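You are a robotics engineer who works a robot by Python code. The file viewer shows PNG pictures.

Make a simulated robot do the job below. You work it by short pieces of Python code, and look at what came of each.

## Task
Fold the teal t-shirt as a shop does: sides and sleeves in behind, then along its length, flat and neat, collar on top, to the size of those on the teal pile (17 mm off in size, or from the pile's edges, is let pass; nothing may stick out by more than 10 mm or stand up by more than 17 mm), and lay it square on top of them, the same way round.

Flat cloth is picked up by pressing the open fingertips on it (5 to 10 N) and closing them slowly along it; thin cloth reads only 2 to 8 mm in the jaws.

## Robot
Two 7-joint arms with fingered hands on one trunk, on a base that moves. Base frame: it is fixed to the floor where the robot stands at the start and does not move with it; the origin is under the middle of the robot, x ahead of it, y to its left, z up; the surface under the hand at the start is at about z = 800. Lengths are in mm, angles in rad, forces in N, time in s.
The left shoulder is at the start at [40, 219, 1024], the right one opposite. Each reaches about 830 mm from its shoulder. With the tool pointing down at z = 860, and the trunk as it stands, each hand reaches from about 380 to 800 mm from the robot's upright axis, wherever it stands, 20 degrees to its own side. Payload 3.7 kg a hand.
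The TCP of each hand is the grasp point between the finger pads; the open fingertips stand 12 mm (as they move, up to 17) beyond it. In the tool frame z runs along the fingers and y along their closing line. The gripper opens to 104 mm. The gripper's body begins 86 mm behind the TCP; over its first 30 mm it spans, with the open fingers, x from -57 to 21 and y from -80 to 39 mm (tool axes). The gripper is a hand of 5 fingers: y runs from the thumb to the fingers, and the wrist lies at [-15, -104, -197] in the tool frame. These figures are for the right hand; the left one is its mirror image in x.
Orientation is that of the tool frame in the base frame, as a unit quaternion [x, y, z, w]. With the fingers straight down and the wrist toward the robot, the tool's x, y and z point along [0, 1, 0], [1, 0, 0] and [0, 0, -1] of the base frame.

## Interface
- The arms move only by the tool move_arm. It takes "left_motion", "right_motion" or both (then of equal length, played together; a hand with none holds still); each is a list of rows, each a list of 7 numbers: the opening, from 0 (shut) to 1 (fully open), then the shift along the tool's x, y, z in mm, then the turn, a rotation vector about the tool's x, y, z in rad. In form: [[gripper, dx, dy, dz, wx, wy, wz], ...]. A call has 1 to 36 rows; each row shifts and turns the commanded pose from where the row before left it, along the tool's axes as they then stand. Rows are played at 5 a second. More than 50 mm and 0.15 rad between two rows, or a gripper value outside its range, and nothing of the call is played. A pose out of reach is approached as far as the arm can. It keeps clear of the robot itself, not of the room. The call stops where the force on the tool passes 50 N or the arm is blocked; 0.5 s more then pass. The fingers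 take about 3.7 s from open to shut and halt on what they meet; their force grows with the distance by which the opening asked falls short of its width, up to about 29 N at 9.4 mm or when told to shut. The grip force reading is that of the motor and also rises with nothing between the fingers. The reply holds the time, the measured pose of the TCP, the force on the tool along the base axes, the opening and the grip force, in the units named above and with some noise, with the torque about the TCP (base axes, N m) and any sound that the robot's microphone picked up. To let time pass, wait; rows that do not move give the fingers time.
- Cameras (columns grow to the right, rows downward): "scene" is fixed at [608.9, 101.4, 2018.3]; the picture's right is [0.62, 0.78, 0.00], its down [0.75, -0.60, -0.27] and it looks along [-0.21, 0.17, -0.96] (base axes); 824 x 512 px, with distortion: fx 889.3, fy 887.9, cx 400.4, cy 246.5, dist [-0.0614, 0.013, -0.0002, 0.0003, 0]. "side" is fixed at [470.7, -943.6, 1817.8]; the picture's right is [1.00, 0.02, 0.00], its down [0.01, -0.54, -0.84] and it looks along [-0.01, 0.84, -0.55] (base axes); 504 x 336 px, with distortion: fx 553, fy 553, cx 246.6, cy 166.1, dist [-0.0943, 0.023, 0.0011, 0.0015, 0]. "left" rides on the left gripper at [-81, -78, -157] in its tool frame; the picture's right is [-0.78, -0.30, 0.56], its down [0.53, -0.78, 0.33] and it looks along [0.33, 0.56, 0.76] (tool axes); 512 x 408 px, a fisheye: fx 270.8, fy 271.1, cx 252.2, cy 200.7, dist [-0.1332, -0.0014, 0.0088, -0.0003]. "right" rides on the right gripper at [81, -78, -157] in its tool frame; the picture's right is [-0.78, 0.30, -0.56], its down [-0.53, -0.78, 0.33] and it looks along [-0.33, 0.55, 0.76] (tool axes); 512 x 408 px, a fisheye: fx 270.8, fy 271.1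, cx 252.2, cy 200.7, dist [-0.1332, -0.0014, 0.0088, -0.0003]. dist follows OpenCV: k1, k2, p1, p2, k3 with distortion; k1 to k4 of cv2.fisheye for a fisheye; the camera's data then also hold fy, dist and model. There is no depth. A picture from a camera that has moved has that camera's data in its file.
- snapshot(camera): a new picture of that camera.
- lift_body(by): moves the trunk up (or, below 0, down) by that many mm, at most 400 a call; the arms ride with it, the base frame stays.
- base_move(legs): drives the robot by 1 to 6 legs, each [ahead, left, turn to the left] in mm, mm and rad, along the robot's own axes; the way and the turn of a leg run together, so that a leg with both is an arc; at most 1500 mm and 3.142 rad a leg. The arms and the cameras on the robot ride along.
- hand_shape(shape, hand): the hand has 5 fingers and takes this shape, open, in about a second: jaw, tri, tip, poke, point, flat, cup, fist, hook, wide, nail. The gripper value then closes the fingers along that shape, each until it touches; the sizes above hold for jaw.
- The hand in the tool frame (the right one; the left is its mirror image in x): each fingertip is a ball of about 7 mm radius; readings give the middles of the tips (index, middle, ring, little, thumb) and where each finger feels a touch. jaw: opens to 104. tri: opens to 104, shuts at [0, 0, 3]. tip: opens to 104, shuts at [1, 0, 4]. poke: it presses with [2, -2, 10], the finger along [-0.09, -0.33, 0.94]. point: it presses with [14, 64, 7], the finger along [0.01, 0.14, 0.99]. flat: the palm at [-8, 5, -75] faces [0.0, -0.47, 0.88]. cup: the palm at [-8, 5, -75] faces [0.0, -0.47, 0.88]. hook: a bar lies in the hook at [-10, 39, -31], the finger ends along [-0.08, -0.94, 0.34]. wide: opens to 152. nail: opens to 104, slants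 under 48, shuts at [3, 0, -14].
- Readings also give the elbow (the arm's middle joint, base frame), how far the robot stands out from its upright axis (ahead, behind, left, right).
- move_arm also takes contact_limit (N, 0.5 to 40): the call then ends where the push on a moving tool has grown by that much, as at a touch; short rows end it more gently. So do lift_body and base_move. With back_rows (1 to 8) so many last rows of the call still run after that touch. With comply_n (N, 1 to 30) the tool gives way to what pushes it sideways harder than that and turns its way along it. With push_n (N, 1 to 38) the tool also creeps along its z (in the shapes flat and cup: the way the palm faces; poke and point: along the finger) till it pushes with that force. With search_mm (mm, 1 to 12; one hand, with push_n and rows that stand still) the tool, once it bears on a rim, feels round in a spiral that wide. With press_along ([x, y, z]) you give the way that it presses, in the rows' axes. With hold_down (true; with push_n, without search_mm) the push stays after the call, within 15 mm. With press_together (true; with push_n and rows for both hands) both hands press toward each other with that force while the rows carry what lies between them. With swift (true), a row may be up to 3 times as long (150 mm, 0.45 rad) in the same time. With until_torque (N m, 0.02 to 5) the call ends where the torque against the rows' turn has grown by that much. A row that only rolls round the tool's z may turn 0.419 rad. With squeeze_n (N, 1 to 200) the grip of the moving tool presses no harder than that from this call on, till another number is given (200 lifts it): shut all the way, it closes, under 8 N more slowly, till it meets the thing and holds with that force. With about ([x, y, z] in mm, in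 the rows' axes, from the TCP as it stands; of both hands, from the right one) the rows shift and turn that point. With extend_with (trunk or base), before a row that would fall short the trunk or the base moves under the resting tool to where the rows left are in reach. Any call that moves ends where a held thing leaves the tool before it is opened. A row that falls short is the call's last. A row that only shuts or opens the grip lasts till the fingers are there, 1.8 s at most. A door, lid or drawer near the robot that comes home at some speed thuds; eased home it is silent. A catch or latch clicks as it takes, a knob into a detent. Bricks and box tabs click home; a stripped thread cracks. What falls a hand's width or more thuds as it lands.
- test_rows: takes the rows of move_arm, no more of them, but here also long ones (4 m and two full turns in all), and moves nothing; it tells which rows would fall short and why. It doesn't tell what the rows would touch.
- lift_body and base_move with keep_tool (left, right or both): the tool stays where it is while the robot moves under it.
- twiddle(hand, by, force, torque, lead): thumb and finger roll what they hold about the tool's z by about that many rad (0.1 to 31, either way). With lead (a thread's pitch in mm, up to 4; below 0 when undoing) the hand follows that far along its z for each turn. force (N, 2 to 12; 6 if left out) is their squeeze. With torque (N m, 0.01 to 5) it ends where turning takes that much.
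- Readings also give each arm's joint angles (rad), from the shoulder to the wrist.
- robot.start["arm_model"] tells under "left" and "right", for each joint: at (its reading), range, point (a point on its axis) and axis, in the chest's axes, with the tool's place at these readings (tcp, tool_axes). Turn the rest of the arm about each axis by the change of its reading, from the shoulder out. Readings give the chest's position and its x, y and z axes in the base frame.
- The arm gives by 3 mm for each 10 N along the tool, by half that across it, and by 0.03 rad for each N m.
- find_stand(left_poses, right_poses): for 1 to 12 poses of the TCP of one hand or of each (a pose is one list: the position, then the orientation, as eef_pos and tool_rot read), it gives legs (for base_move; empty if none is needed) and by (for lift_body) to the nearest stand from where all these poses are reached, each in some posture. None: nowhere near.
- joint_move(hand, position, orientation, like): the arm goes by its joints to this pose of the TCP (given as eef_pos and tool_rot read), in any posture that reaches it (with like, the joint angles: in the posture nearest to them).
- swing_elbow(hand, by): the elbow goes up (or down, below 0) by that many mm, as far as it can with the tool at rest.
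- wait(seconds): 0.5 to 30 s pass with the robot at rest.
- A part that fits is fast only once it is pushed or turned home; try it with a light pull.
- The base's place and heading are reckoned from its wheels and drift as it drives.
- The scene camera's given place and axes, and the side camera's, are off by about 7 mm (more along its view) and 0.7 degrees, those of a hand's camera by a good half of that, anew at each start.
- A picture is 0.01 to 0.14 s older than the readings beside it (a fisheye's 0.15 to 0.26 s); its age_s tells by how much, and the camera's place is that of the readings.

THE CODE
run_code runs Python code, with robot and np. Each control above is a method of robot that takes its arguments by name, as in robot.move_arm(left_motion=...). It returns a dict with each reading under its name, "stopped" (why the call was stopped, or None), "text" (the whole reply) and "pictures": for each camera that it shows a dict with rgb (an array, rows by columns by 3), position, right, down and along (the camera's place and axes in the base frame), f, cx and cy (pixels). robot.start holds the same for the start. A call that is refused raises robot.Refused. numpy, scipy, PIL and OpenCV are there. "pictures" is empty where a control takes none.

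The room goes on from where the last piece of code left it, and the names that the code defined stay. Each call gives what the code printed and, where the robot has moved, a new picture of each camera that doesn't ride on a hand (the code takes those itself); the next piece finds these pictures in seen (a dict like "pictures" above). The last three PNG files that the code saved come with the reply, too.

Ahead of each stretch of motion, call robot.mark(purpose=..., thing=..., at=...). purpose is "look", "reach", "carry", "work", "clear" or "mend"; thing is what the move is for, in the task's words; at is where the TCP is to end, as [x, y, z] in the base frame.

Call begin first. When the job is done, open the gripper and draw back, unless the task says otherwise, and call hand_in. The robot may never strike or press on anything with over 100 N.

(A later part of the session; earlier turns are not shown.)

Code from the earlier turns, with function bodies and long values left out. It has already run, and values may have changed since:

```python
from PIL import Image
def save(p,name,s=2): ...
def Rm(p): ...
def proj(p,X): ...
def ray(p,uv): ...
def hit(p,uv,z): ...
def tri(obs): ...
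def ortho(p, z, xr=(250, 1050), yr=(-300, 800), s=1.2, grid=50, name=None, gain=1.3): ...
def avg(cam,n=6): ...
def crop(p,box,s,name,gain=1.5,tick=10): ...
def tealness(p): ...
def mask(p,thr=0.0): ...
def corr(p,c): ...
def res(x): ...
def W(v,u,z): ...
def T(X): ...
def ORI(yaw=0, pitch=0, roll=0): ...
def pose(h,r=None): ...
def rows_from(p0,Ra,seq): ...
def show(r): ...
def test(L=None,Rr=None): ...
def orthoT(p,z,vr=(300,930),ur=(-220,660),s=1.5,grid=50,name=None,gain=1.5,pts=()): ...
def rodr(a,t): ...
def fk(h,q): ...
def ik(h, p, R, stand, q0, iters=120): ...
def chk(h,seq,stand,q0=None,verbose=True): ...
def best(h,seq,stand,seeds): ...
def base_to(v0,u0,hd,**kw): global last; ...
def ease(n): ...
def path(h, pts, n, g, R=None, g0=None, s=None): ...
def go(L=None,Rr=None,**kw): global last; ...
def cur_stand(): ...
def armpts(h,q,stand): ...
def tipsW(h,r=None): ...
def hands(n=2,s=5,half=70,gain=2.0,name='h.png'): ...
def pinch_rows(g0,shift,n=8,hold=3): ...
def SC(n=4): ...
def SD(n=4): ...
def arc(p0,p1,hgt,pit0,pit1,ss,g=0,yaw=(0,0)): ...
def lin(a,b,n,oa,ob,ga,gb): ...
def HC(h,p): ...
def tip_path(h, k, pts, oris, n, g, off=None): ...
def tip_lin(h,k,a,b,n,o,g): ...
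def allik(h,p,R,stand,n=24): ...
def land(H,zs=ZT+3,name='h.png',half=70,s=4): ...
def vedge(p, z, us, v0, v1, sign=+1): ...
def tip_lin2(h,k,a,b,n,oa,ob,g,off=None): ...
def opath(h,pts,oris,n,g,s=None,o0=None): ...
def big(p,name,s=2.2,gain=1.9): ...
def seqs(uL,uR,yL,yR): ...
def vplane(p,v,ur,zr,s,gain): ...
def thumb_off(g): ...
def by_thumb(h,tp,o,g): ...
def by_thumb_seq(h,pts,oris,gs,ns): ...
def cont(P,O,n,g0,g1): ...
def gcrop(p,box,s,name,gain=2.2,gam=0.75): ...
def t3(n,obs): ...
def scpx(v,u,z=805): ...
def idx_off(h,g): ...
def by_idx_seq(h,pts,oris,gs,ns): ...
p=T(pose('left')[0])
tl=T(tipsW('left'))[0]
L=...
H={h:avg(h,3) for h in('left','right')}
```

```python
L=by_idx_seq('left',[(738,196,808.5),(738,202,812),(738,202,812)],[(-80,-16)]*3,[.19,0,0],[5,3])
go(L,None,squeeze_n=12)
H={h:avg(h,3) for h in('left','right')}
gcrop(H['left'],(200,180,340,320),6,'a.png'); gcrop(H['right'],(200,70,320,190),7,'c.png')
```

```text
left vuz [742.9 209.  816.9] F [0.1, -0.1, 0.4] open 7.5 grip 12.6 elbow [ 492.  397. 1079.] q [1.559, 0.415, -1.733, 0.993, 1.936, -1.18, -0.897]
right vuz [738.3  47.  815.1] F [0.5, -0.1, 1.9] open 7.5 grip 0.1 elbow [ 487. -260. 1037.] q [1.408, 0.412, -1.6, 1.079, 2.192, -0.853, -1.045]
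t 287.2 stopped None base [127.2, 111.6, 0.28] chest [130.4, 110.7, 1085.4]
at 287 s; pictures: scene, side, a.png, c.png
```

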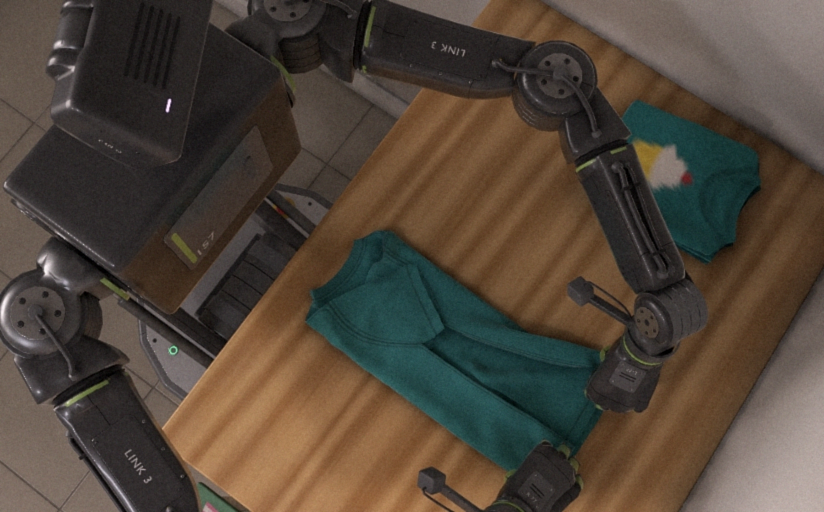

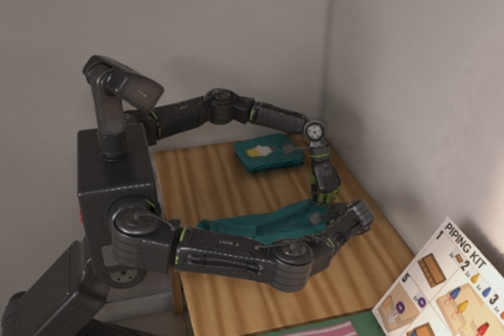

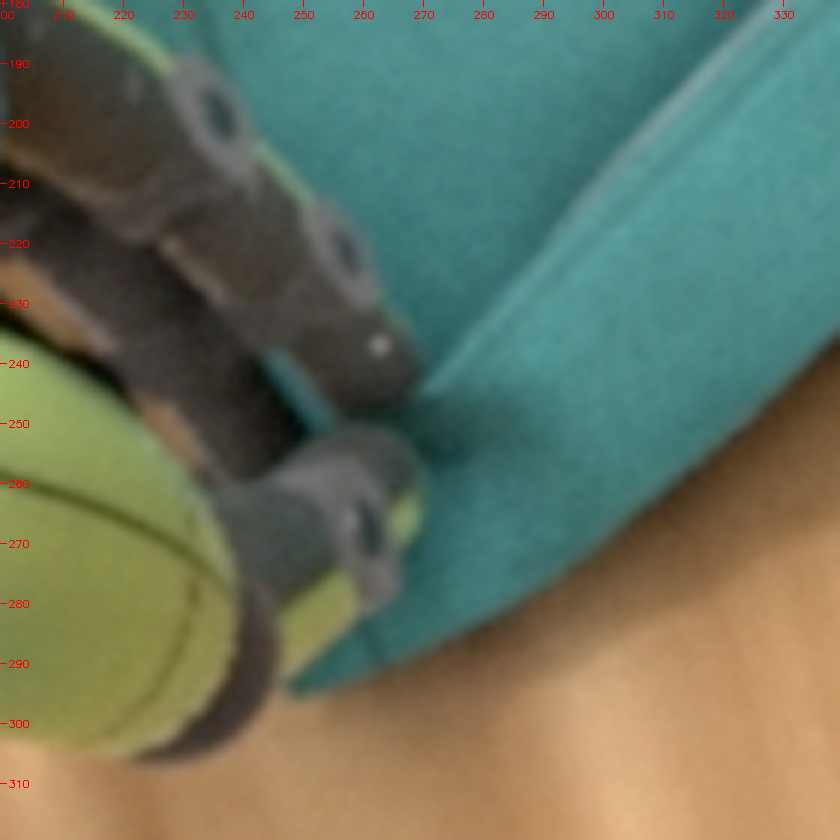

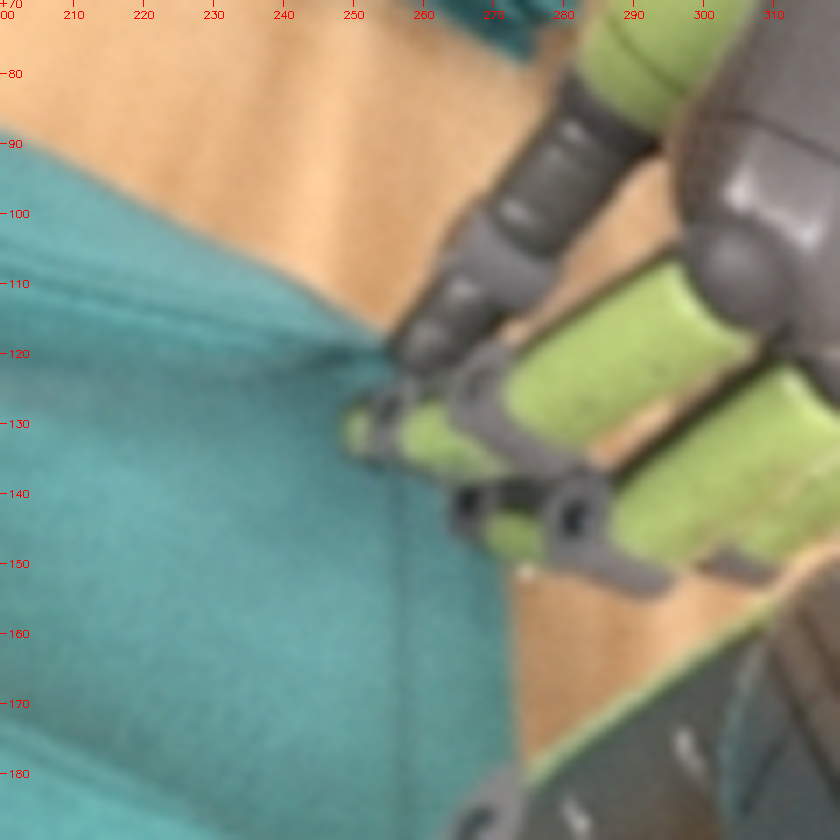

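```python
robot.mark(purpose='mend',thing='teal t-shirt',at=W(749,130,819).tolist())
L=opath('left',[(744,212,845),(746,198,870),(748,158,860),(749,130,819)],[(-80,-10),(-80,-4),(-81,-6),(-82,-12)],13,0,o0=(-80,-16))
Rr=[(W(738.3,47,814),ORI(80,11),.08)]*5+opath('right',[(738,45,838),(735,5,862),(730,-35,868)],[(80,11),(76,14),(70,18)],8,0.08,o0=(80,11))
test(L,Rr); go(L,Rr)
H={h:avg(h,3) for h in('left','right')}
gcrop(H['left'],(180,130,480,380),3.4,'b.png'); gcrop(H['right'],(60,80,320,280),4,'c.png')
sc=SC(4); orthoT(sc,805,vr=(500,830),ur=(-20,320),s=3,grid=50,gain=1.7,name='a.png');
```

```text
every row is in reach
left fingertips at the last pose, as now bent (base frame): [[680.0, 326.0, 815.0], [695.0, 333.0, 815.0], [710.0, 342.0, 818.0], [725.0, 344.0, 830.0], [679.0, 339.0, 819.0]]
right fingertips at the last pose, as now bent (base frame): [[705.0, 183.0, 867.0], [722.0, 182.0, 867.0], [738.0, 181.0, 871.0], [753.0, 178.0, 883.0], [710.0, 161.0, 861.0]]
left vuz [749.3 129.4 819.1] F [-0.2, 0.0, 0.2] open 7.3 grip 11.7 elbow [ 505.  347. 1071.] q [1.529, 0.251, -1.686, 0.876, 1.957, -1.155, -0.897]
right vuz [729.7 -36.2 867.2] F [-0.1, 0.3, -0.1] open 7.7 grip 0.0 elbow [ 439. -348. 1054.] q [1.436, 0.731, -1.555, 1.367, 2.215, -0.745, -0.941]
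t 290.4 stopped None base [127.2, 111.6, 0.28] chest [130.7, 109.9, 1086.1]
at 291 s; pictures: scene, side, b.png, c.png, a.png
```

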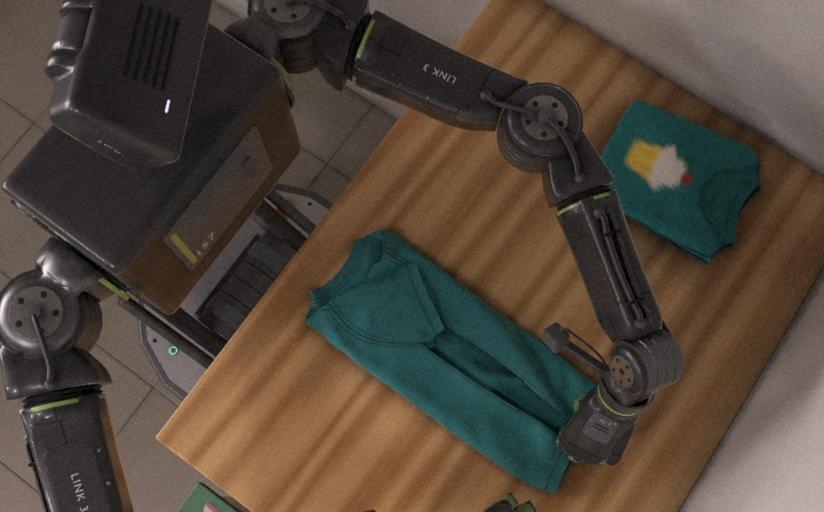

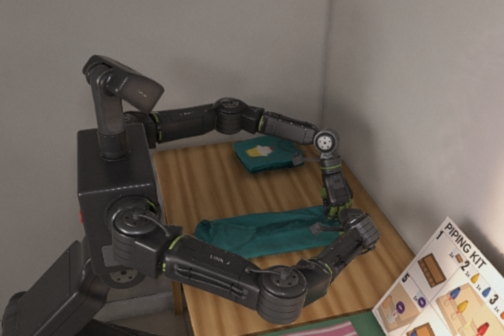

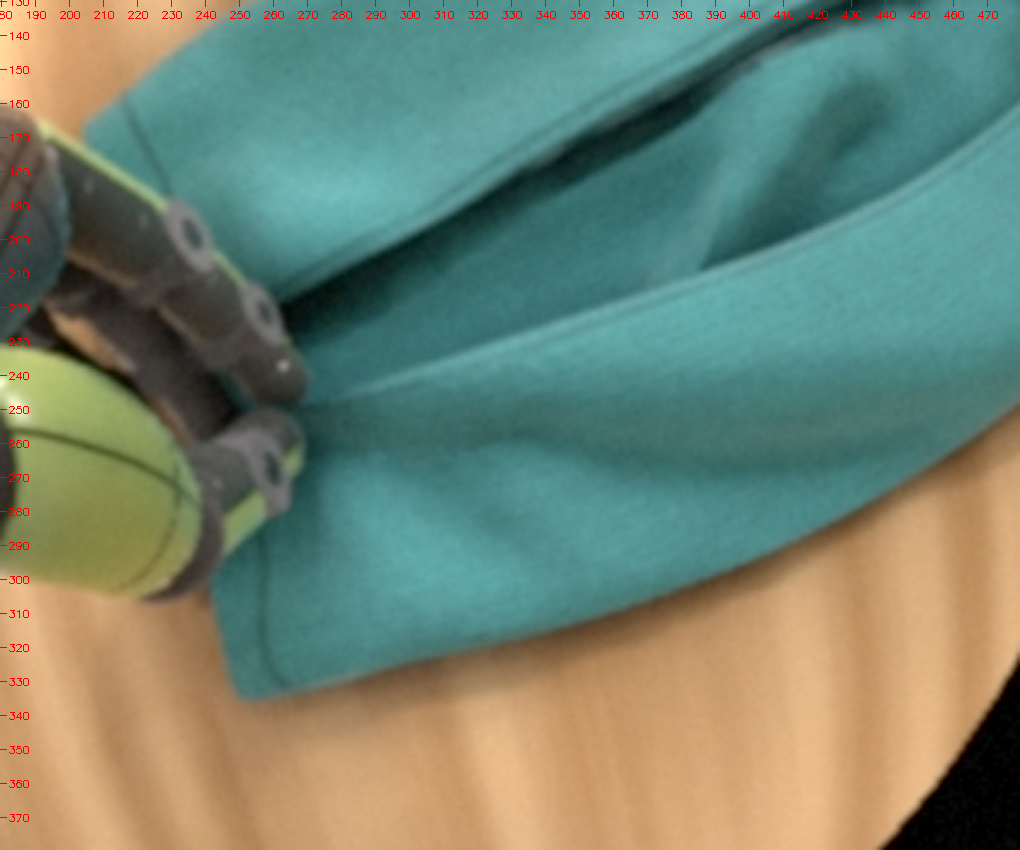

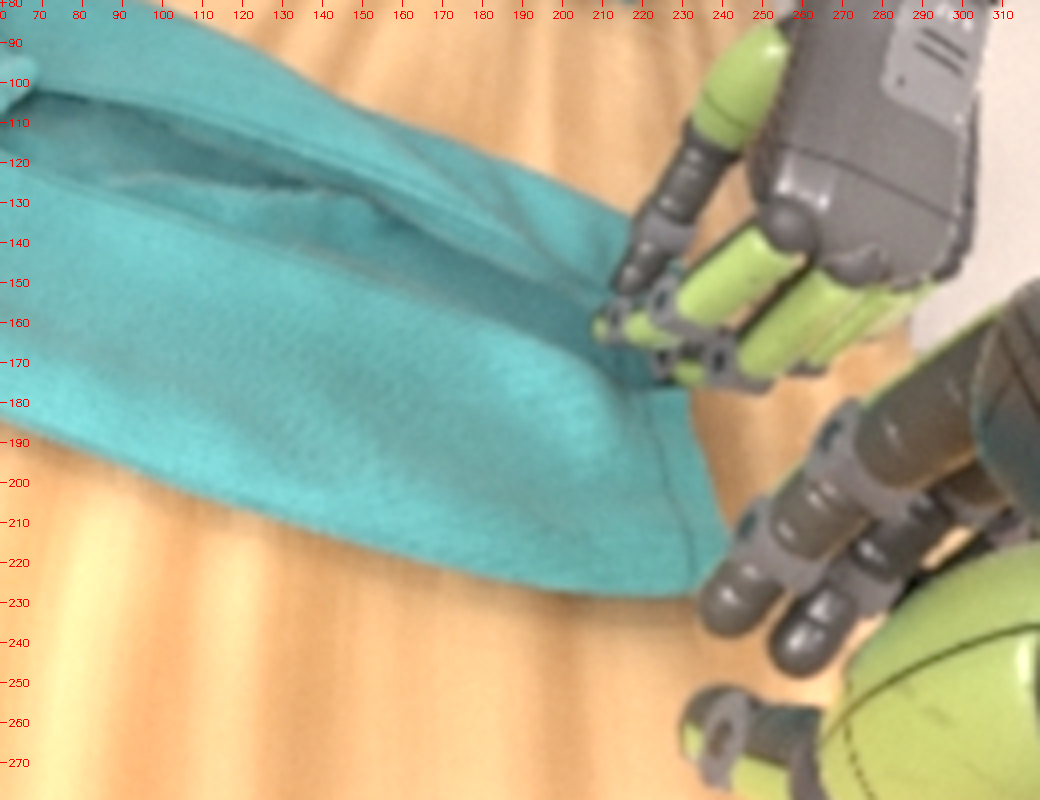

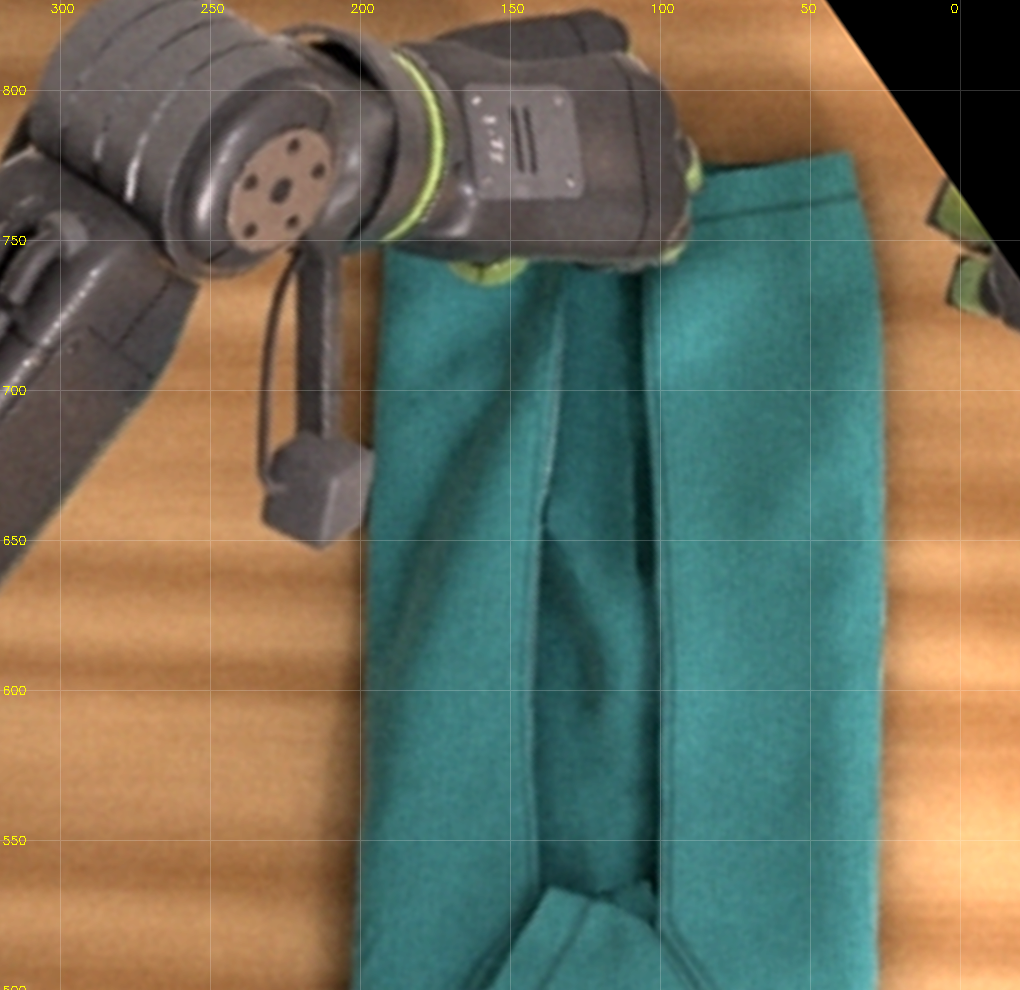

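```python
robot.mark(purpose='clear',thing='teal t-shirt',at=W(765,235,880).tolist())
L=lin((749,130,819),(749,135,818),1,(-82,-12),(-82,-12),0,0)+lin((749,135,818),(749,131,819),3,(-82,-12),(-82,-12),0.07,0.26)+lin((749,131,819),(750,127,845),2,(-82,-12),(-80,-10),.26,.26)
L+=cont([(750,127,845),(755,165,872),(762,235,880)],[(-80,-10),(-58,-4),(-22,0)],11,.26,.32)
Rr=[(W(729.7,-36.2,867.2),ORI(70,18),.08)]*5+opath('right',[(758,-25,878)],[(20,0)],12,0.32,o0=(70,18))
test(L,Rr); go(L,Rr)
H={h:avg(h,4) for h in('left','right')}
big(H['left'],'b.png',gain=2.2); big(H['right'],'c.png',gain=2.0)
sc=SC(6); orthoT(sc,805,vr=(330,810),ur=(-40,300),s=2.6,grid=50,gain=1.7,name='a.png');
```

```text
every row is in reach
left fingertips at the last pose, as now bent (base frame): [[673.0, 434.0, 878.0], [673.0, 451.0, 878.0], [673.0, 468.0, 881.0], [676.0, 483.0, 893.0], [660.0, 441.0, 881.0]]
right fingertips at the last pose, as now bent (base frame): [[740.0, 201.0, 874.0], [750.0, 187.0, 874.0], [760.0, 175.0, 878.0], [771.0, 164.0, 890.0], [725.0, 182.0, 875.0]]
left vuz [761.8 235.8 880.7] F [0.2, -0.5, 0.5] open 31.2 grip 0.0 elbow [ 447.  472. 1142.] q [1.815, 0.677, -1.97, 1.497, 1.456, -0.761, 0.548]
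right vuz [757.7 -24.7 877.9] F [0.1, 0.2, 0.1] open 32.6 grip 0.1 elbow [ 470. -273. 1180.] q [1.934, 0.447, -2.175, 1.494, 1.454, -0.66, 0.836]
t 294.9 stopped None base [127.2, 111.6, 0.28] chest [130.1, 111.0, 1086.2]
at 295 s; pictures: scene, side, b.png, c.png, a.png
```

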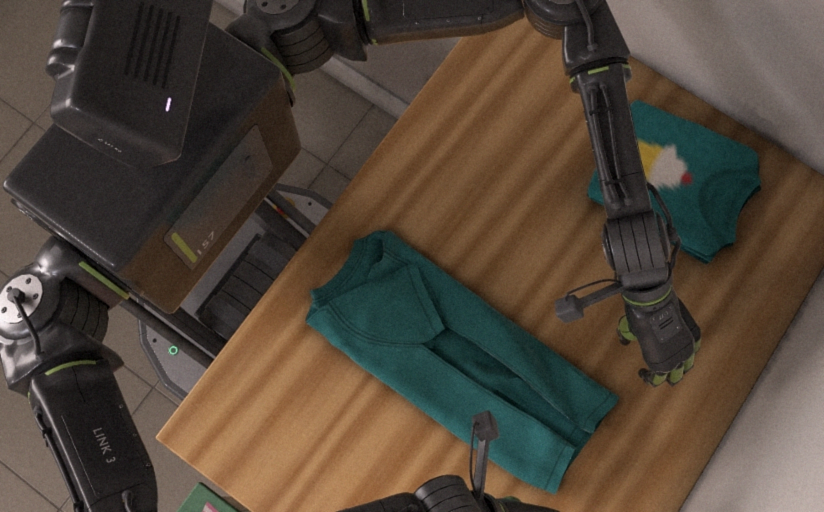

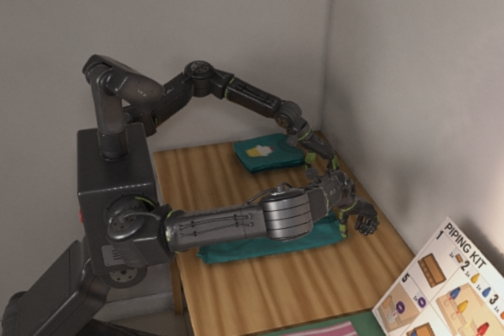

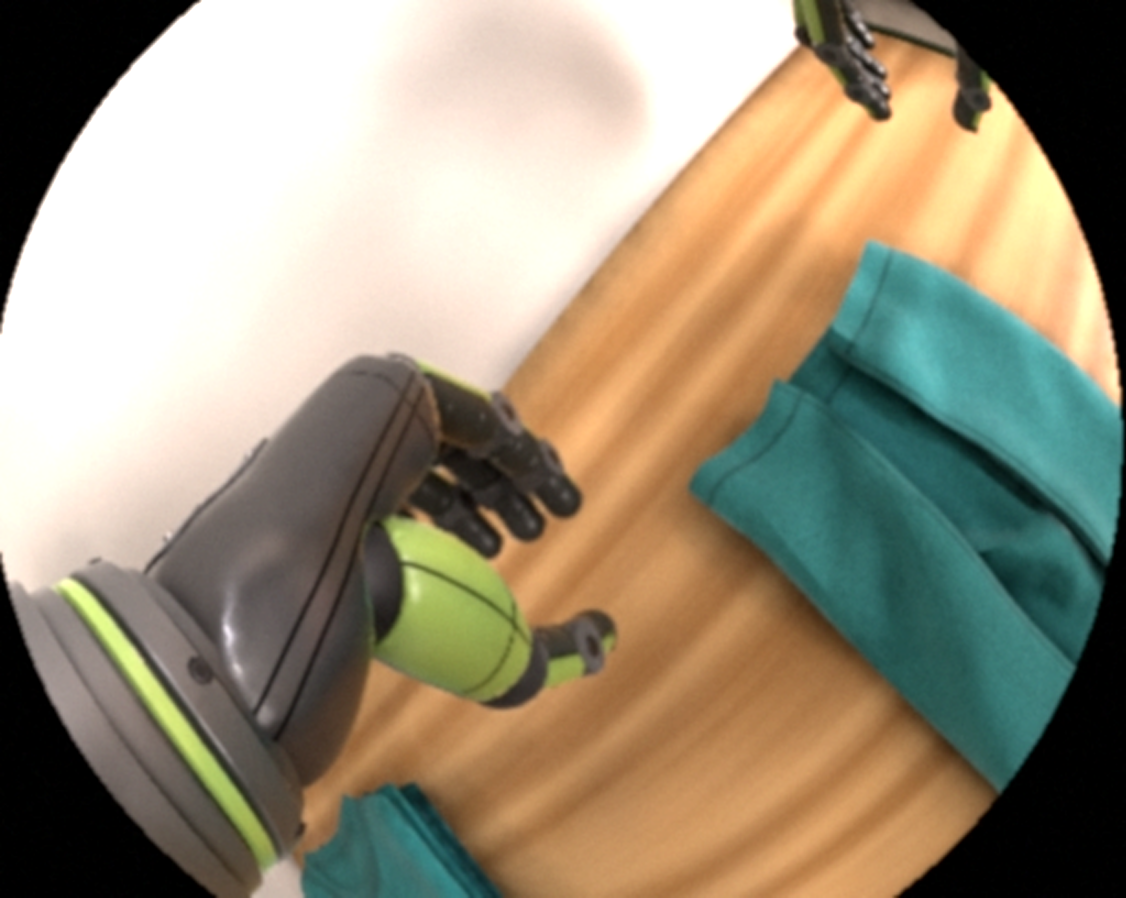

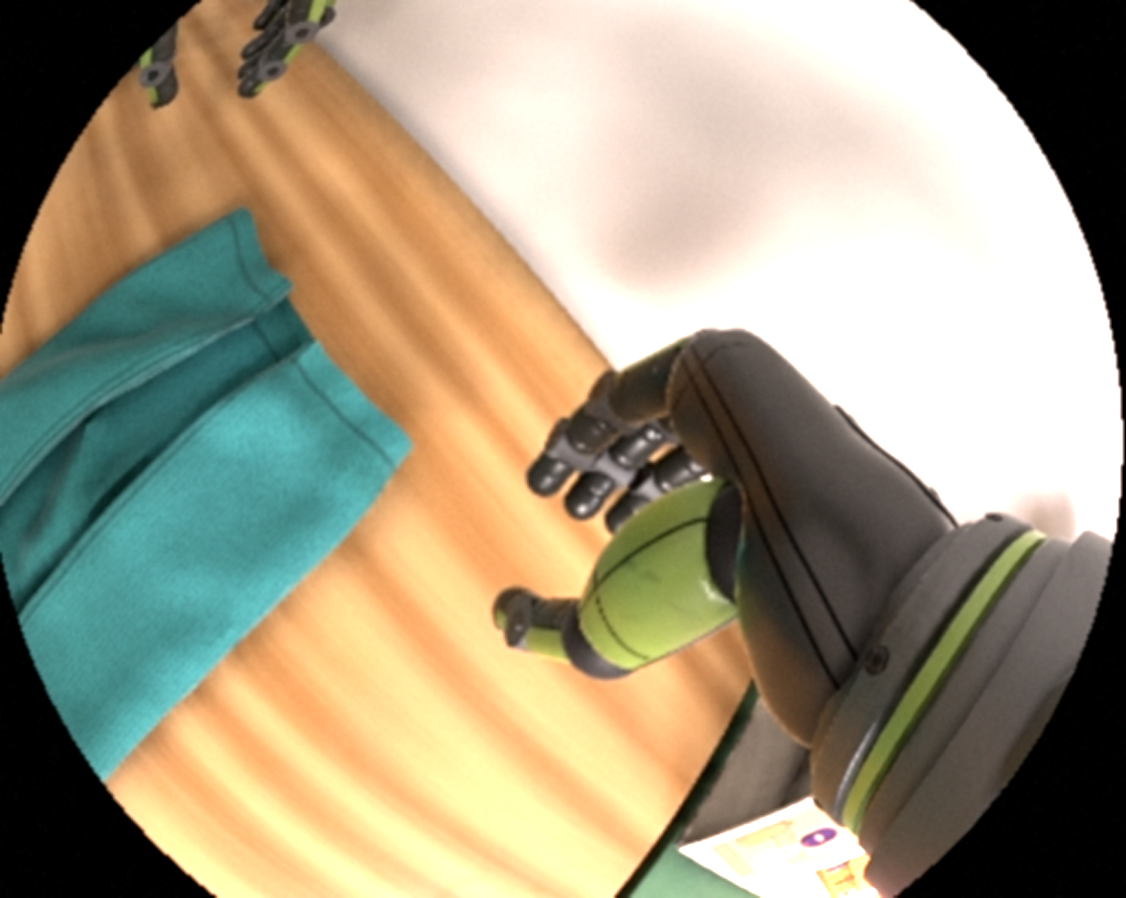

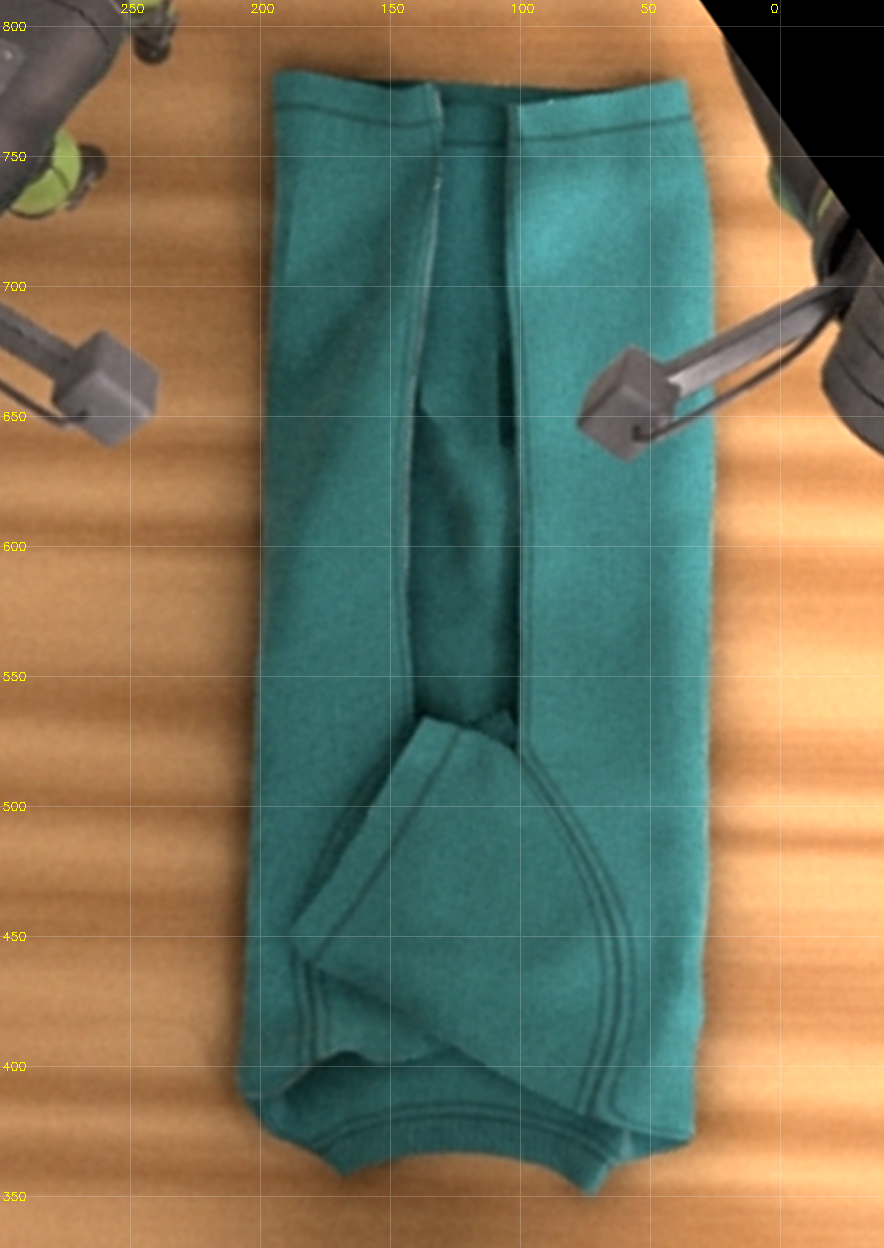

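```python
PL=HC('left',H['left']); PR=HC('right',H['right'])
o=[orthoT(P_,z,vr=(680,820),ur=(0,220),s=2.8,grid=20,gain=2.2) for z in(800,812) for P_ in(PL,PR)]
Image.fromarray(np.vstack([np.hstack(o[:2]),np.hstack(o[2:])])).save('b.png')
t3('R corner',[(PL,(870/2.2,241/2.2)),(PR,(412/2.2,442/2.2))])
t3('L corner',[(PL,(691/2.2,487/2.2)),(PR,(247/2.2,209/2.2))])
t3('L seam corner',[(PL,(777/2.2,381/2.2)),(PR,(291/2.2,285/2.2))])
t3('R seam corner',[(PL,(830/2.2,328/2.2)),(PR,(316/2.2,342/2.2))])
```

```text
R corner [786.6  28.  796.1] [[-1.9, -1.7], [-2.4, 1.8]]
L corner [798.1 192.2 782.7] [[-2.0, -1.8], [-1.9, 1.4]]
L seam corner [787.6 127.1 794.9] [[-1.7, -1.5], [-1.7, 1.3]]
R seam corner [776.3  91.6 802.2] [[-1.7, -1.5], [-2.0, 1.5]]
at 295 s; pictures: b.png
```

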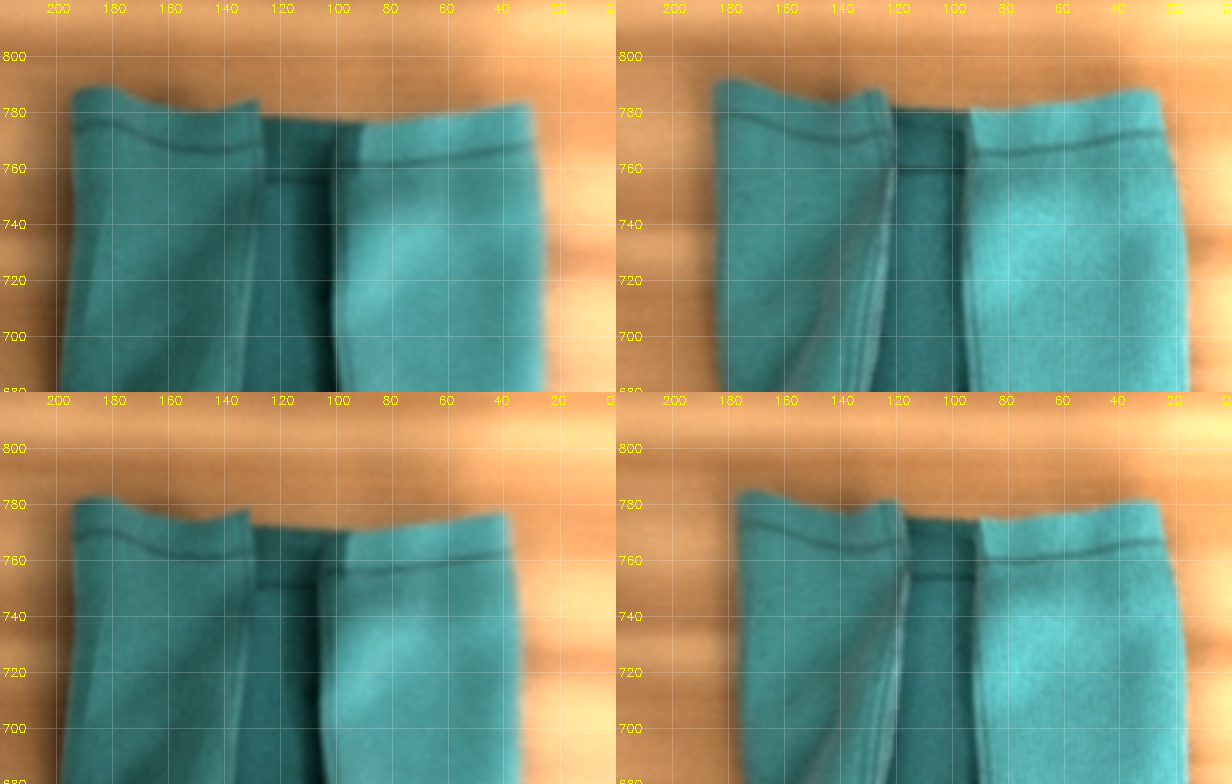

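```python
robot.mark(purpose='reach',thing='teal t-shirt',at=W(760,49,812).tolist())
tr=T(tipsW('right'))[0]; print(tr)
Rr=by_idx_seq('right',[tr,(783,35,850),(785,57,822),(785,58,807)],[(20,0),(13,-4),(10,-7),(10,-7)],[.32,.3,.3,.3],[3,3,2])
test(None,Rr); go(None,Rr)
print(np.round(T(tipsW('right')),1).tolist())
H={'right':avg('right',3)}
gcrop(H['right'],(170,170,330,330),6,'c.png')
```

```text
[778.46898334 -11.03534074 873.98489022]
every row is in reach
right fingertips at the last pose, as now bent (base frame): [[739.0, 277.0, 807.0], [746.0, 262.0, 807.0], [754.0, 248.0, 811.0], [764.0, 235.0, 823.0], [698.0, 250.0, 814.0]]
left vuz [761.9 236.3 880.5] F [0.3, 0.2, -0.1] open 31.2 grip 0.0 elbow [ 447.  472. 1142.] q [1.815, 0.677, -1.97, 1.497, 1.456, -0.761, 0.548]
right vuz [764.9  48.3 813.6] F [-0.1, 0.3, 0.1] open 30.6 grip 0.0 elbow [ 506. -189. 1124.] q [1.717, 0.178, -2.059, 1.203, 1.421, -0.862, 1.002]
t 297.0 stopped None base [127.2, 111.6, 0.28] chest [130.1, 111.7, 1086.7]
[[785.0, 58.4, 807.0], [788.6, 41.3, 806.7], [791.8, 25.8, 810.6], [797.6, 10.4, 822.4], [740.7, 43.3, 813.8]]
at 297 s; pictures: scene, side, c.png
```

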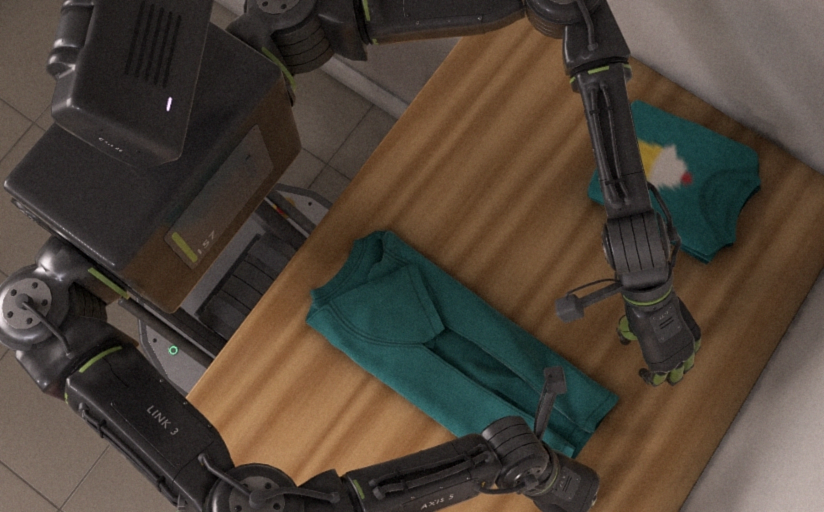

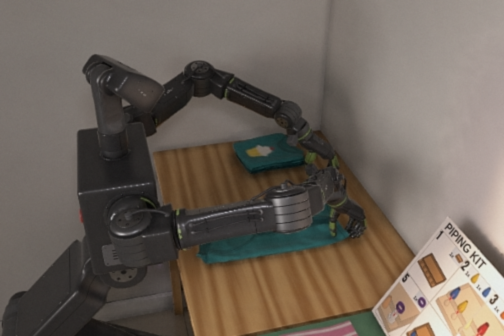

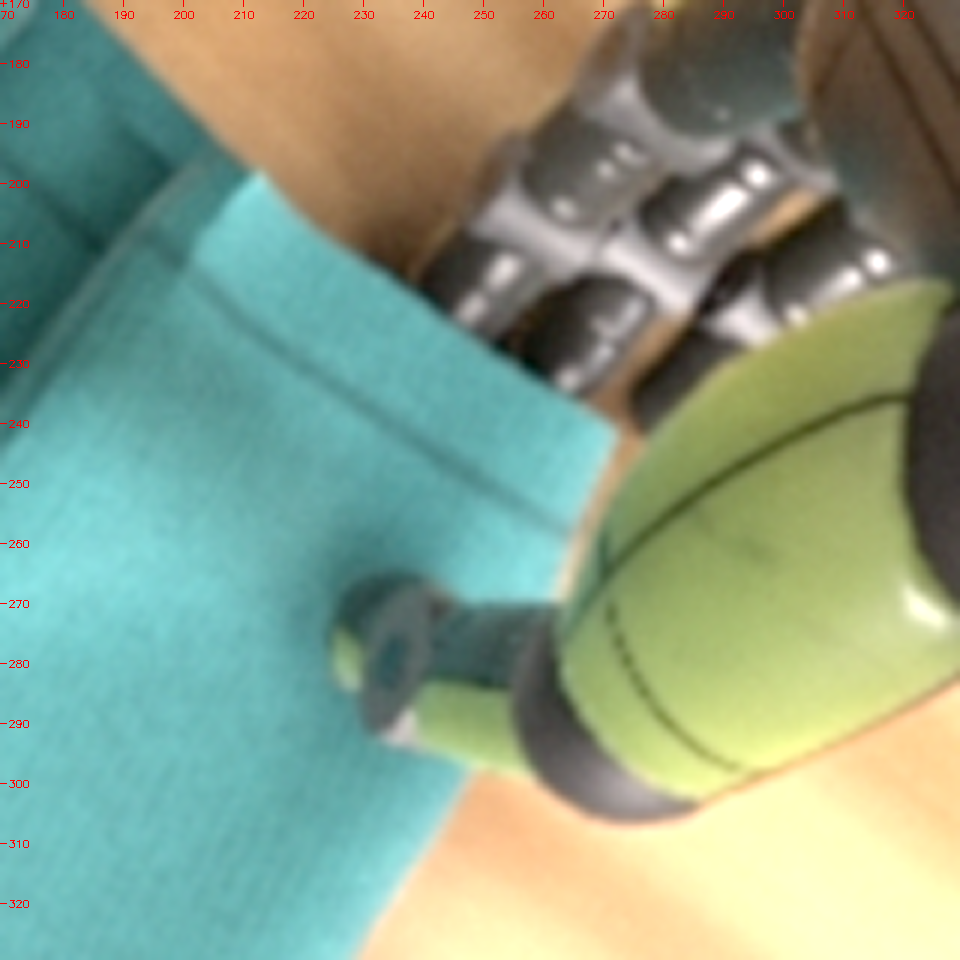

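```python
sc=SC(4)
orthoT(sc,800,vr=(300,930),ur=(-120,660),s=1.4,grid=50,name='o1.png')
pr=robot.snapshot(camera='right')
print(type(pr), pr.keys())
pr=pr['pictures']['right'] if 'pictures' in pr else pr
big(pr,'r.png')
pl=robot.snapshot(camera='left'); pl=pl['pictures']['left'] if 'pictures' in pl else pl
big(pl,'l.png')
print(tipsW('right'))
```

```text
<class 'dict'> dict_keys(['stopped', 'text', 'taken', 'pictures'])
[[736.64586445 277.36133935 806.97710065]
 [744.95256939 262.05701143 806.71980681]
 [752.42336044 248.02015837 810.61519348]
 [762.3421945  234.87179838 822.3513496 ]
 [698.40155456 250.45245886 813.84913907]]
at 297 s; pictures: o1.png, r.png, l.png
```

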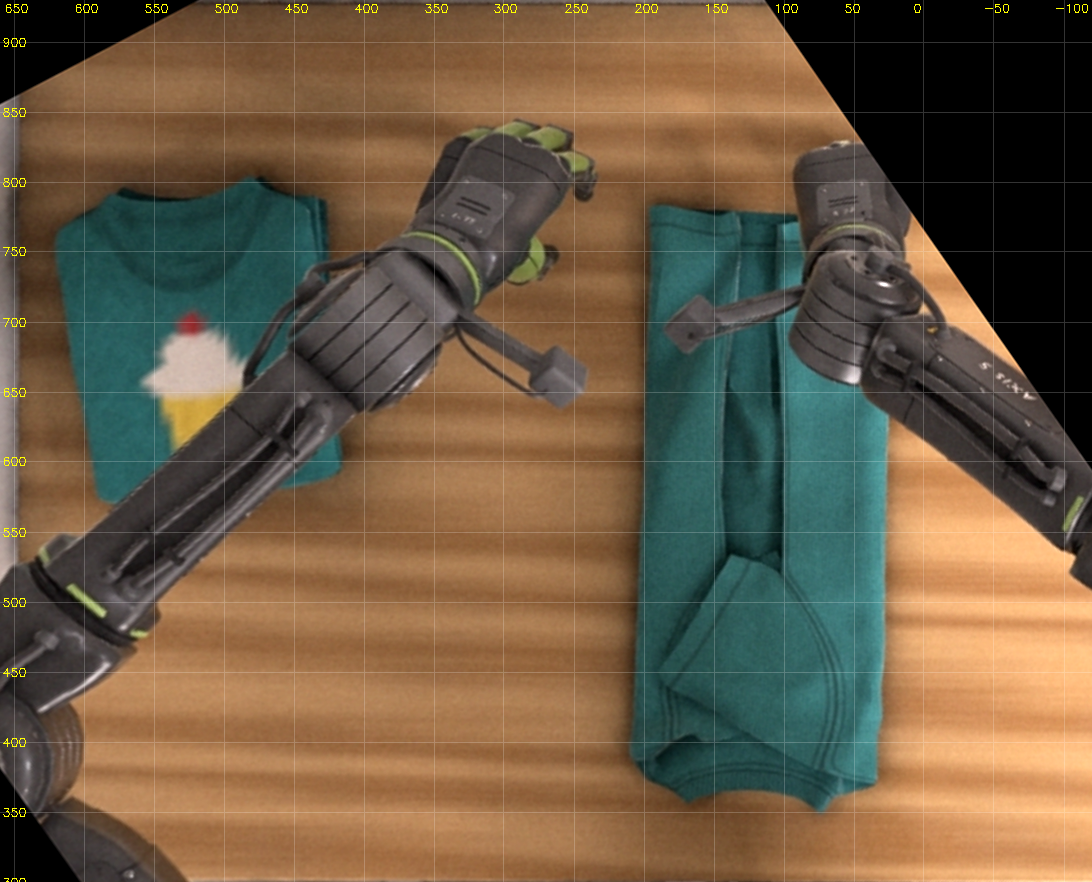

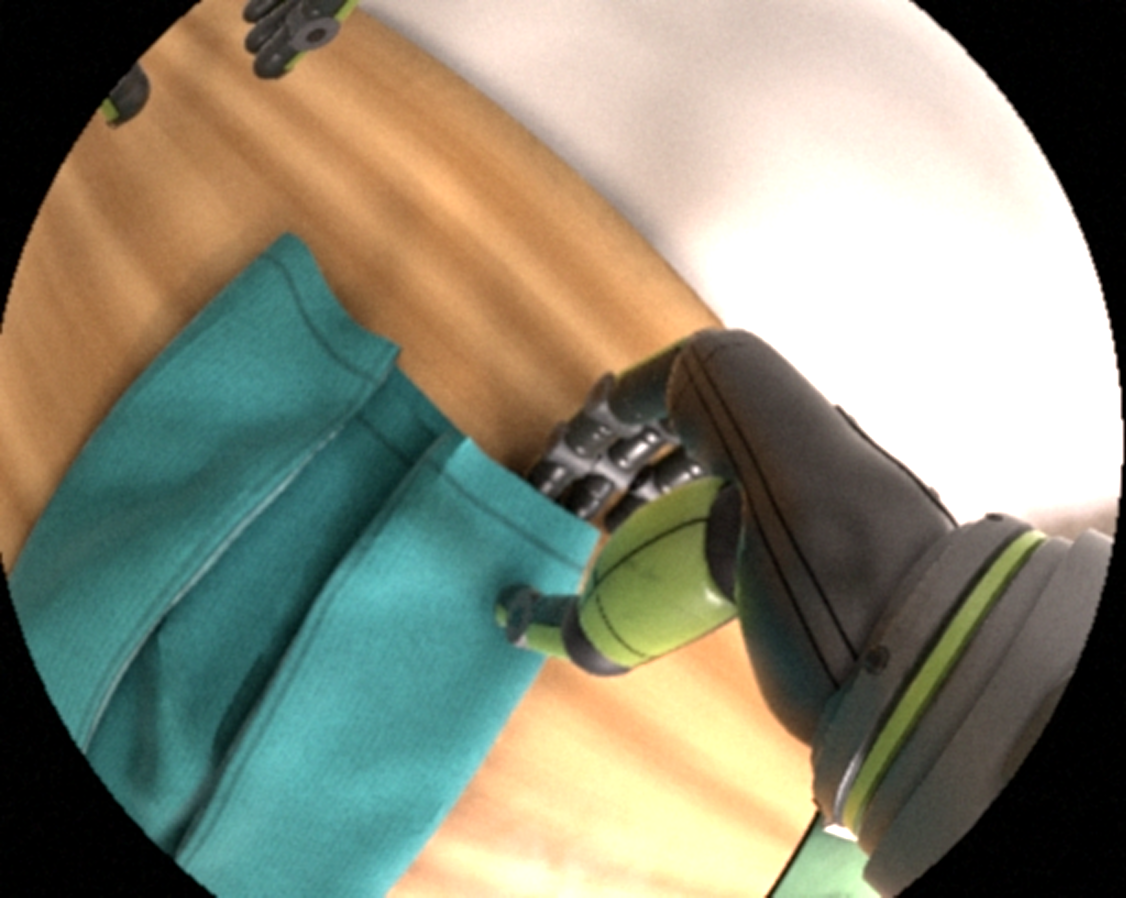

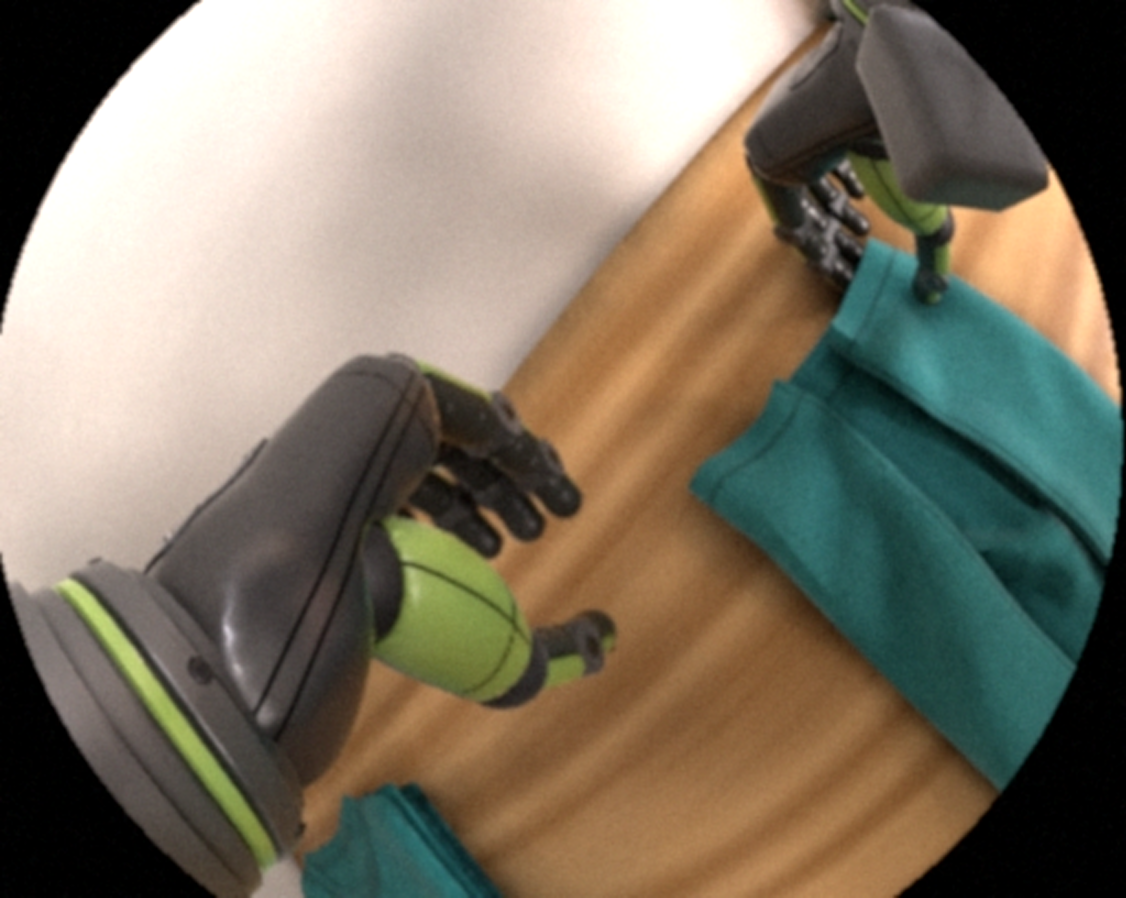

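```python
pl=avg('left',8); pr=avg('right',8)
gcrop(pl,(300,70,460,230),6,'l.png')
gcrop(pr,(150,140,310,300),6,'r.png')
sd=SD(8)
big(sd,'s.png')
print([np.round(T(x),1) for x in tipsW('right')])
```

```text
[array([785. ,  58.4, 807. ]), array([788.6,  41.3, 806.7]), array([791.8,  25.8, 810.6]), array([797.6,  10.4, 822.4]), array([740.7,  43.3, 813.8])]
at 297 s; pictures: l.png, r.png, s.png
```

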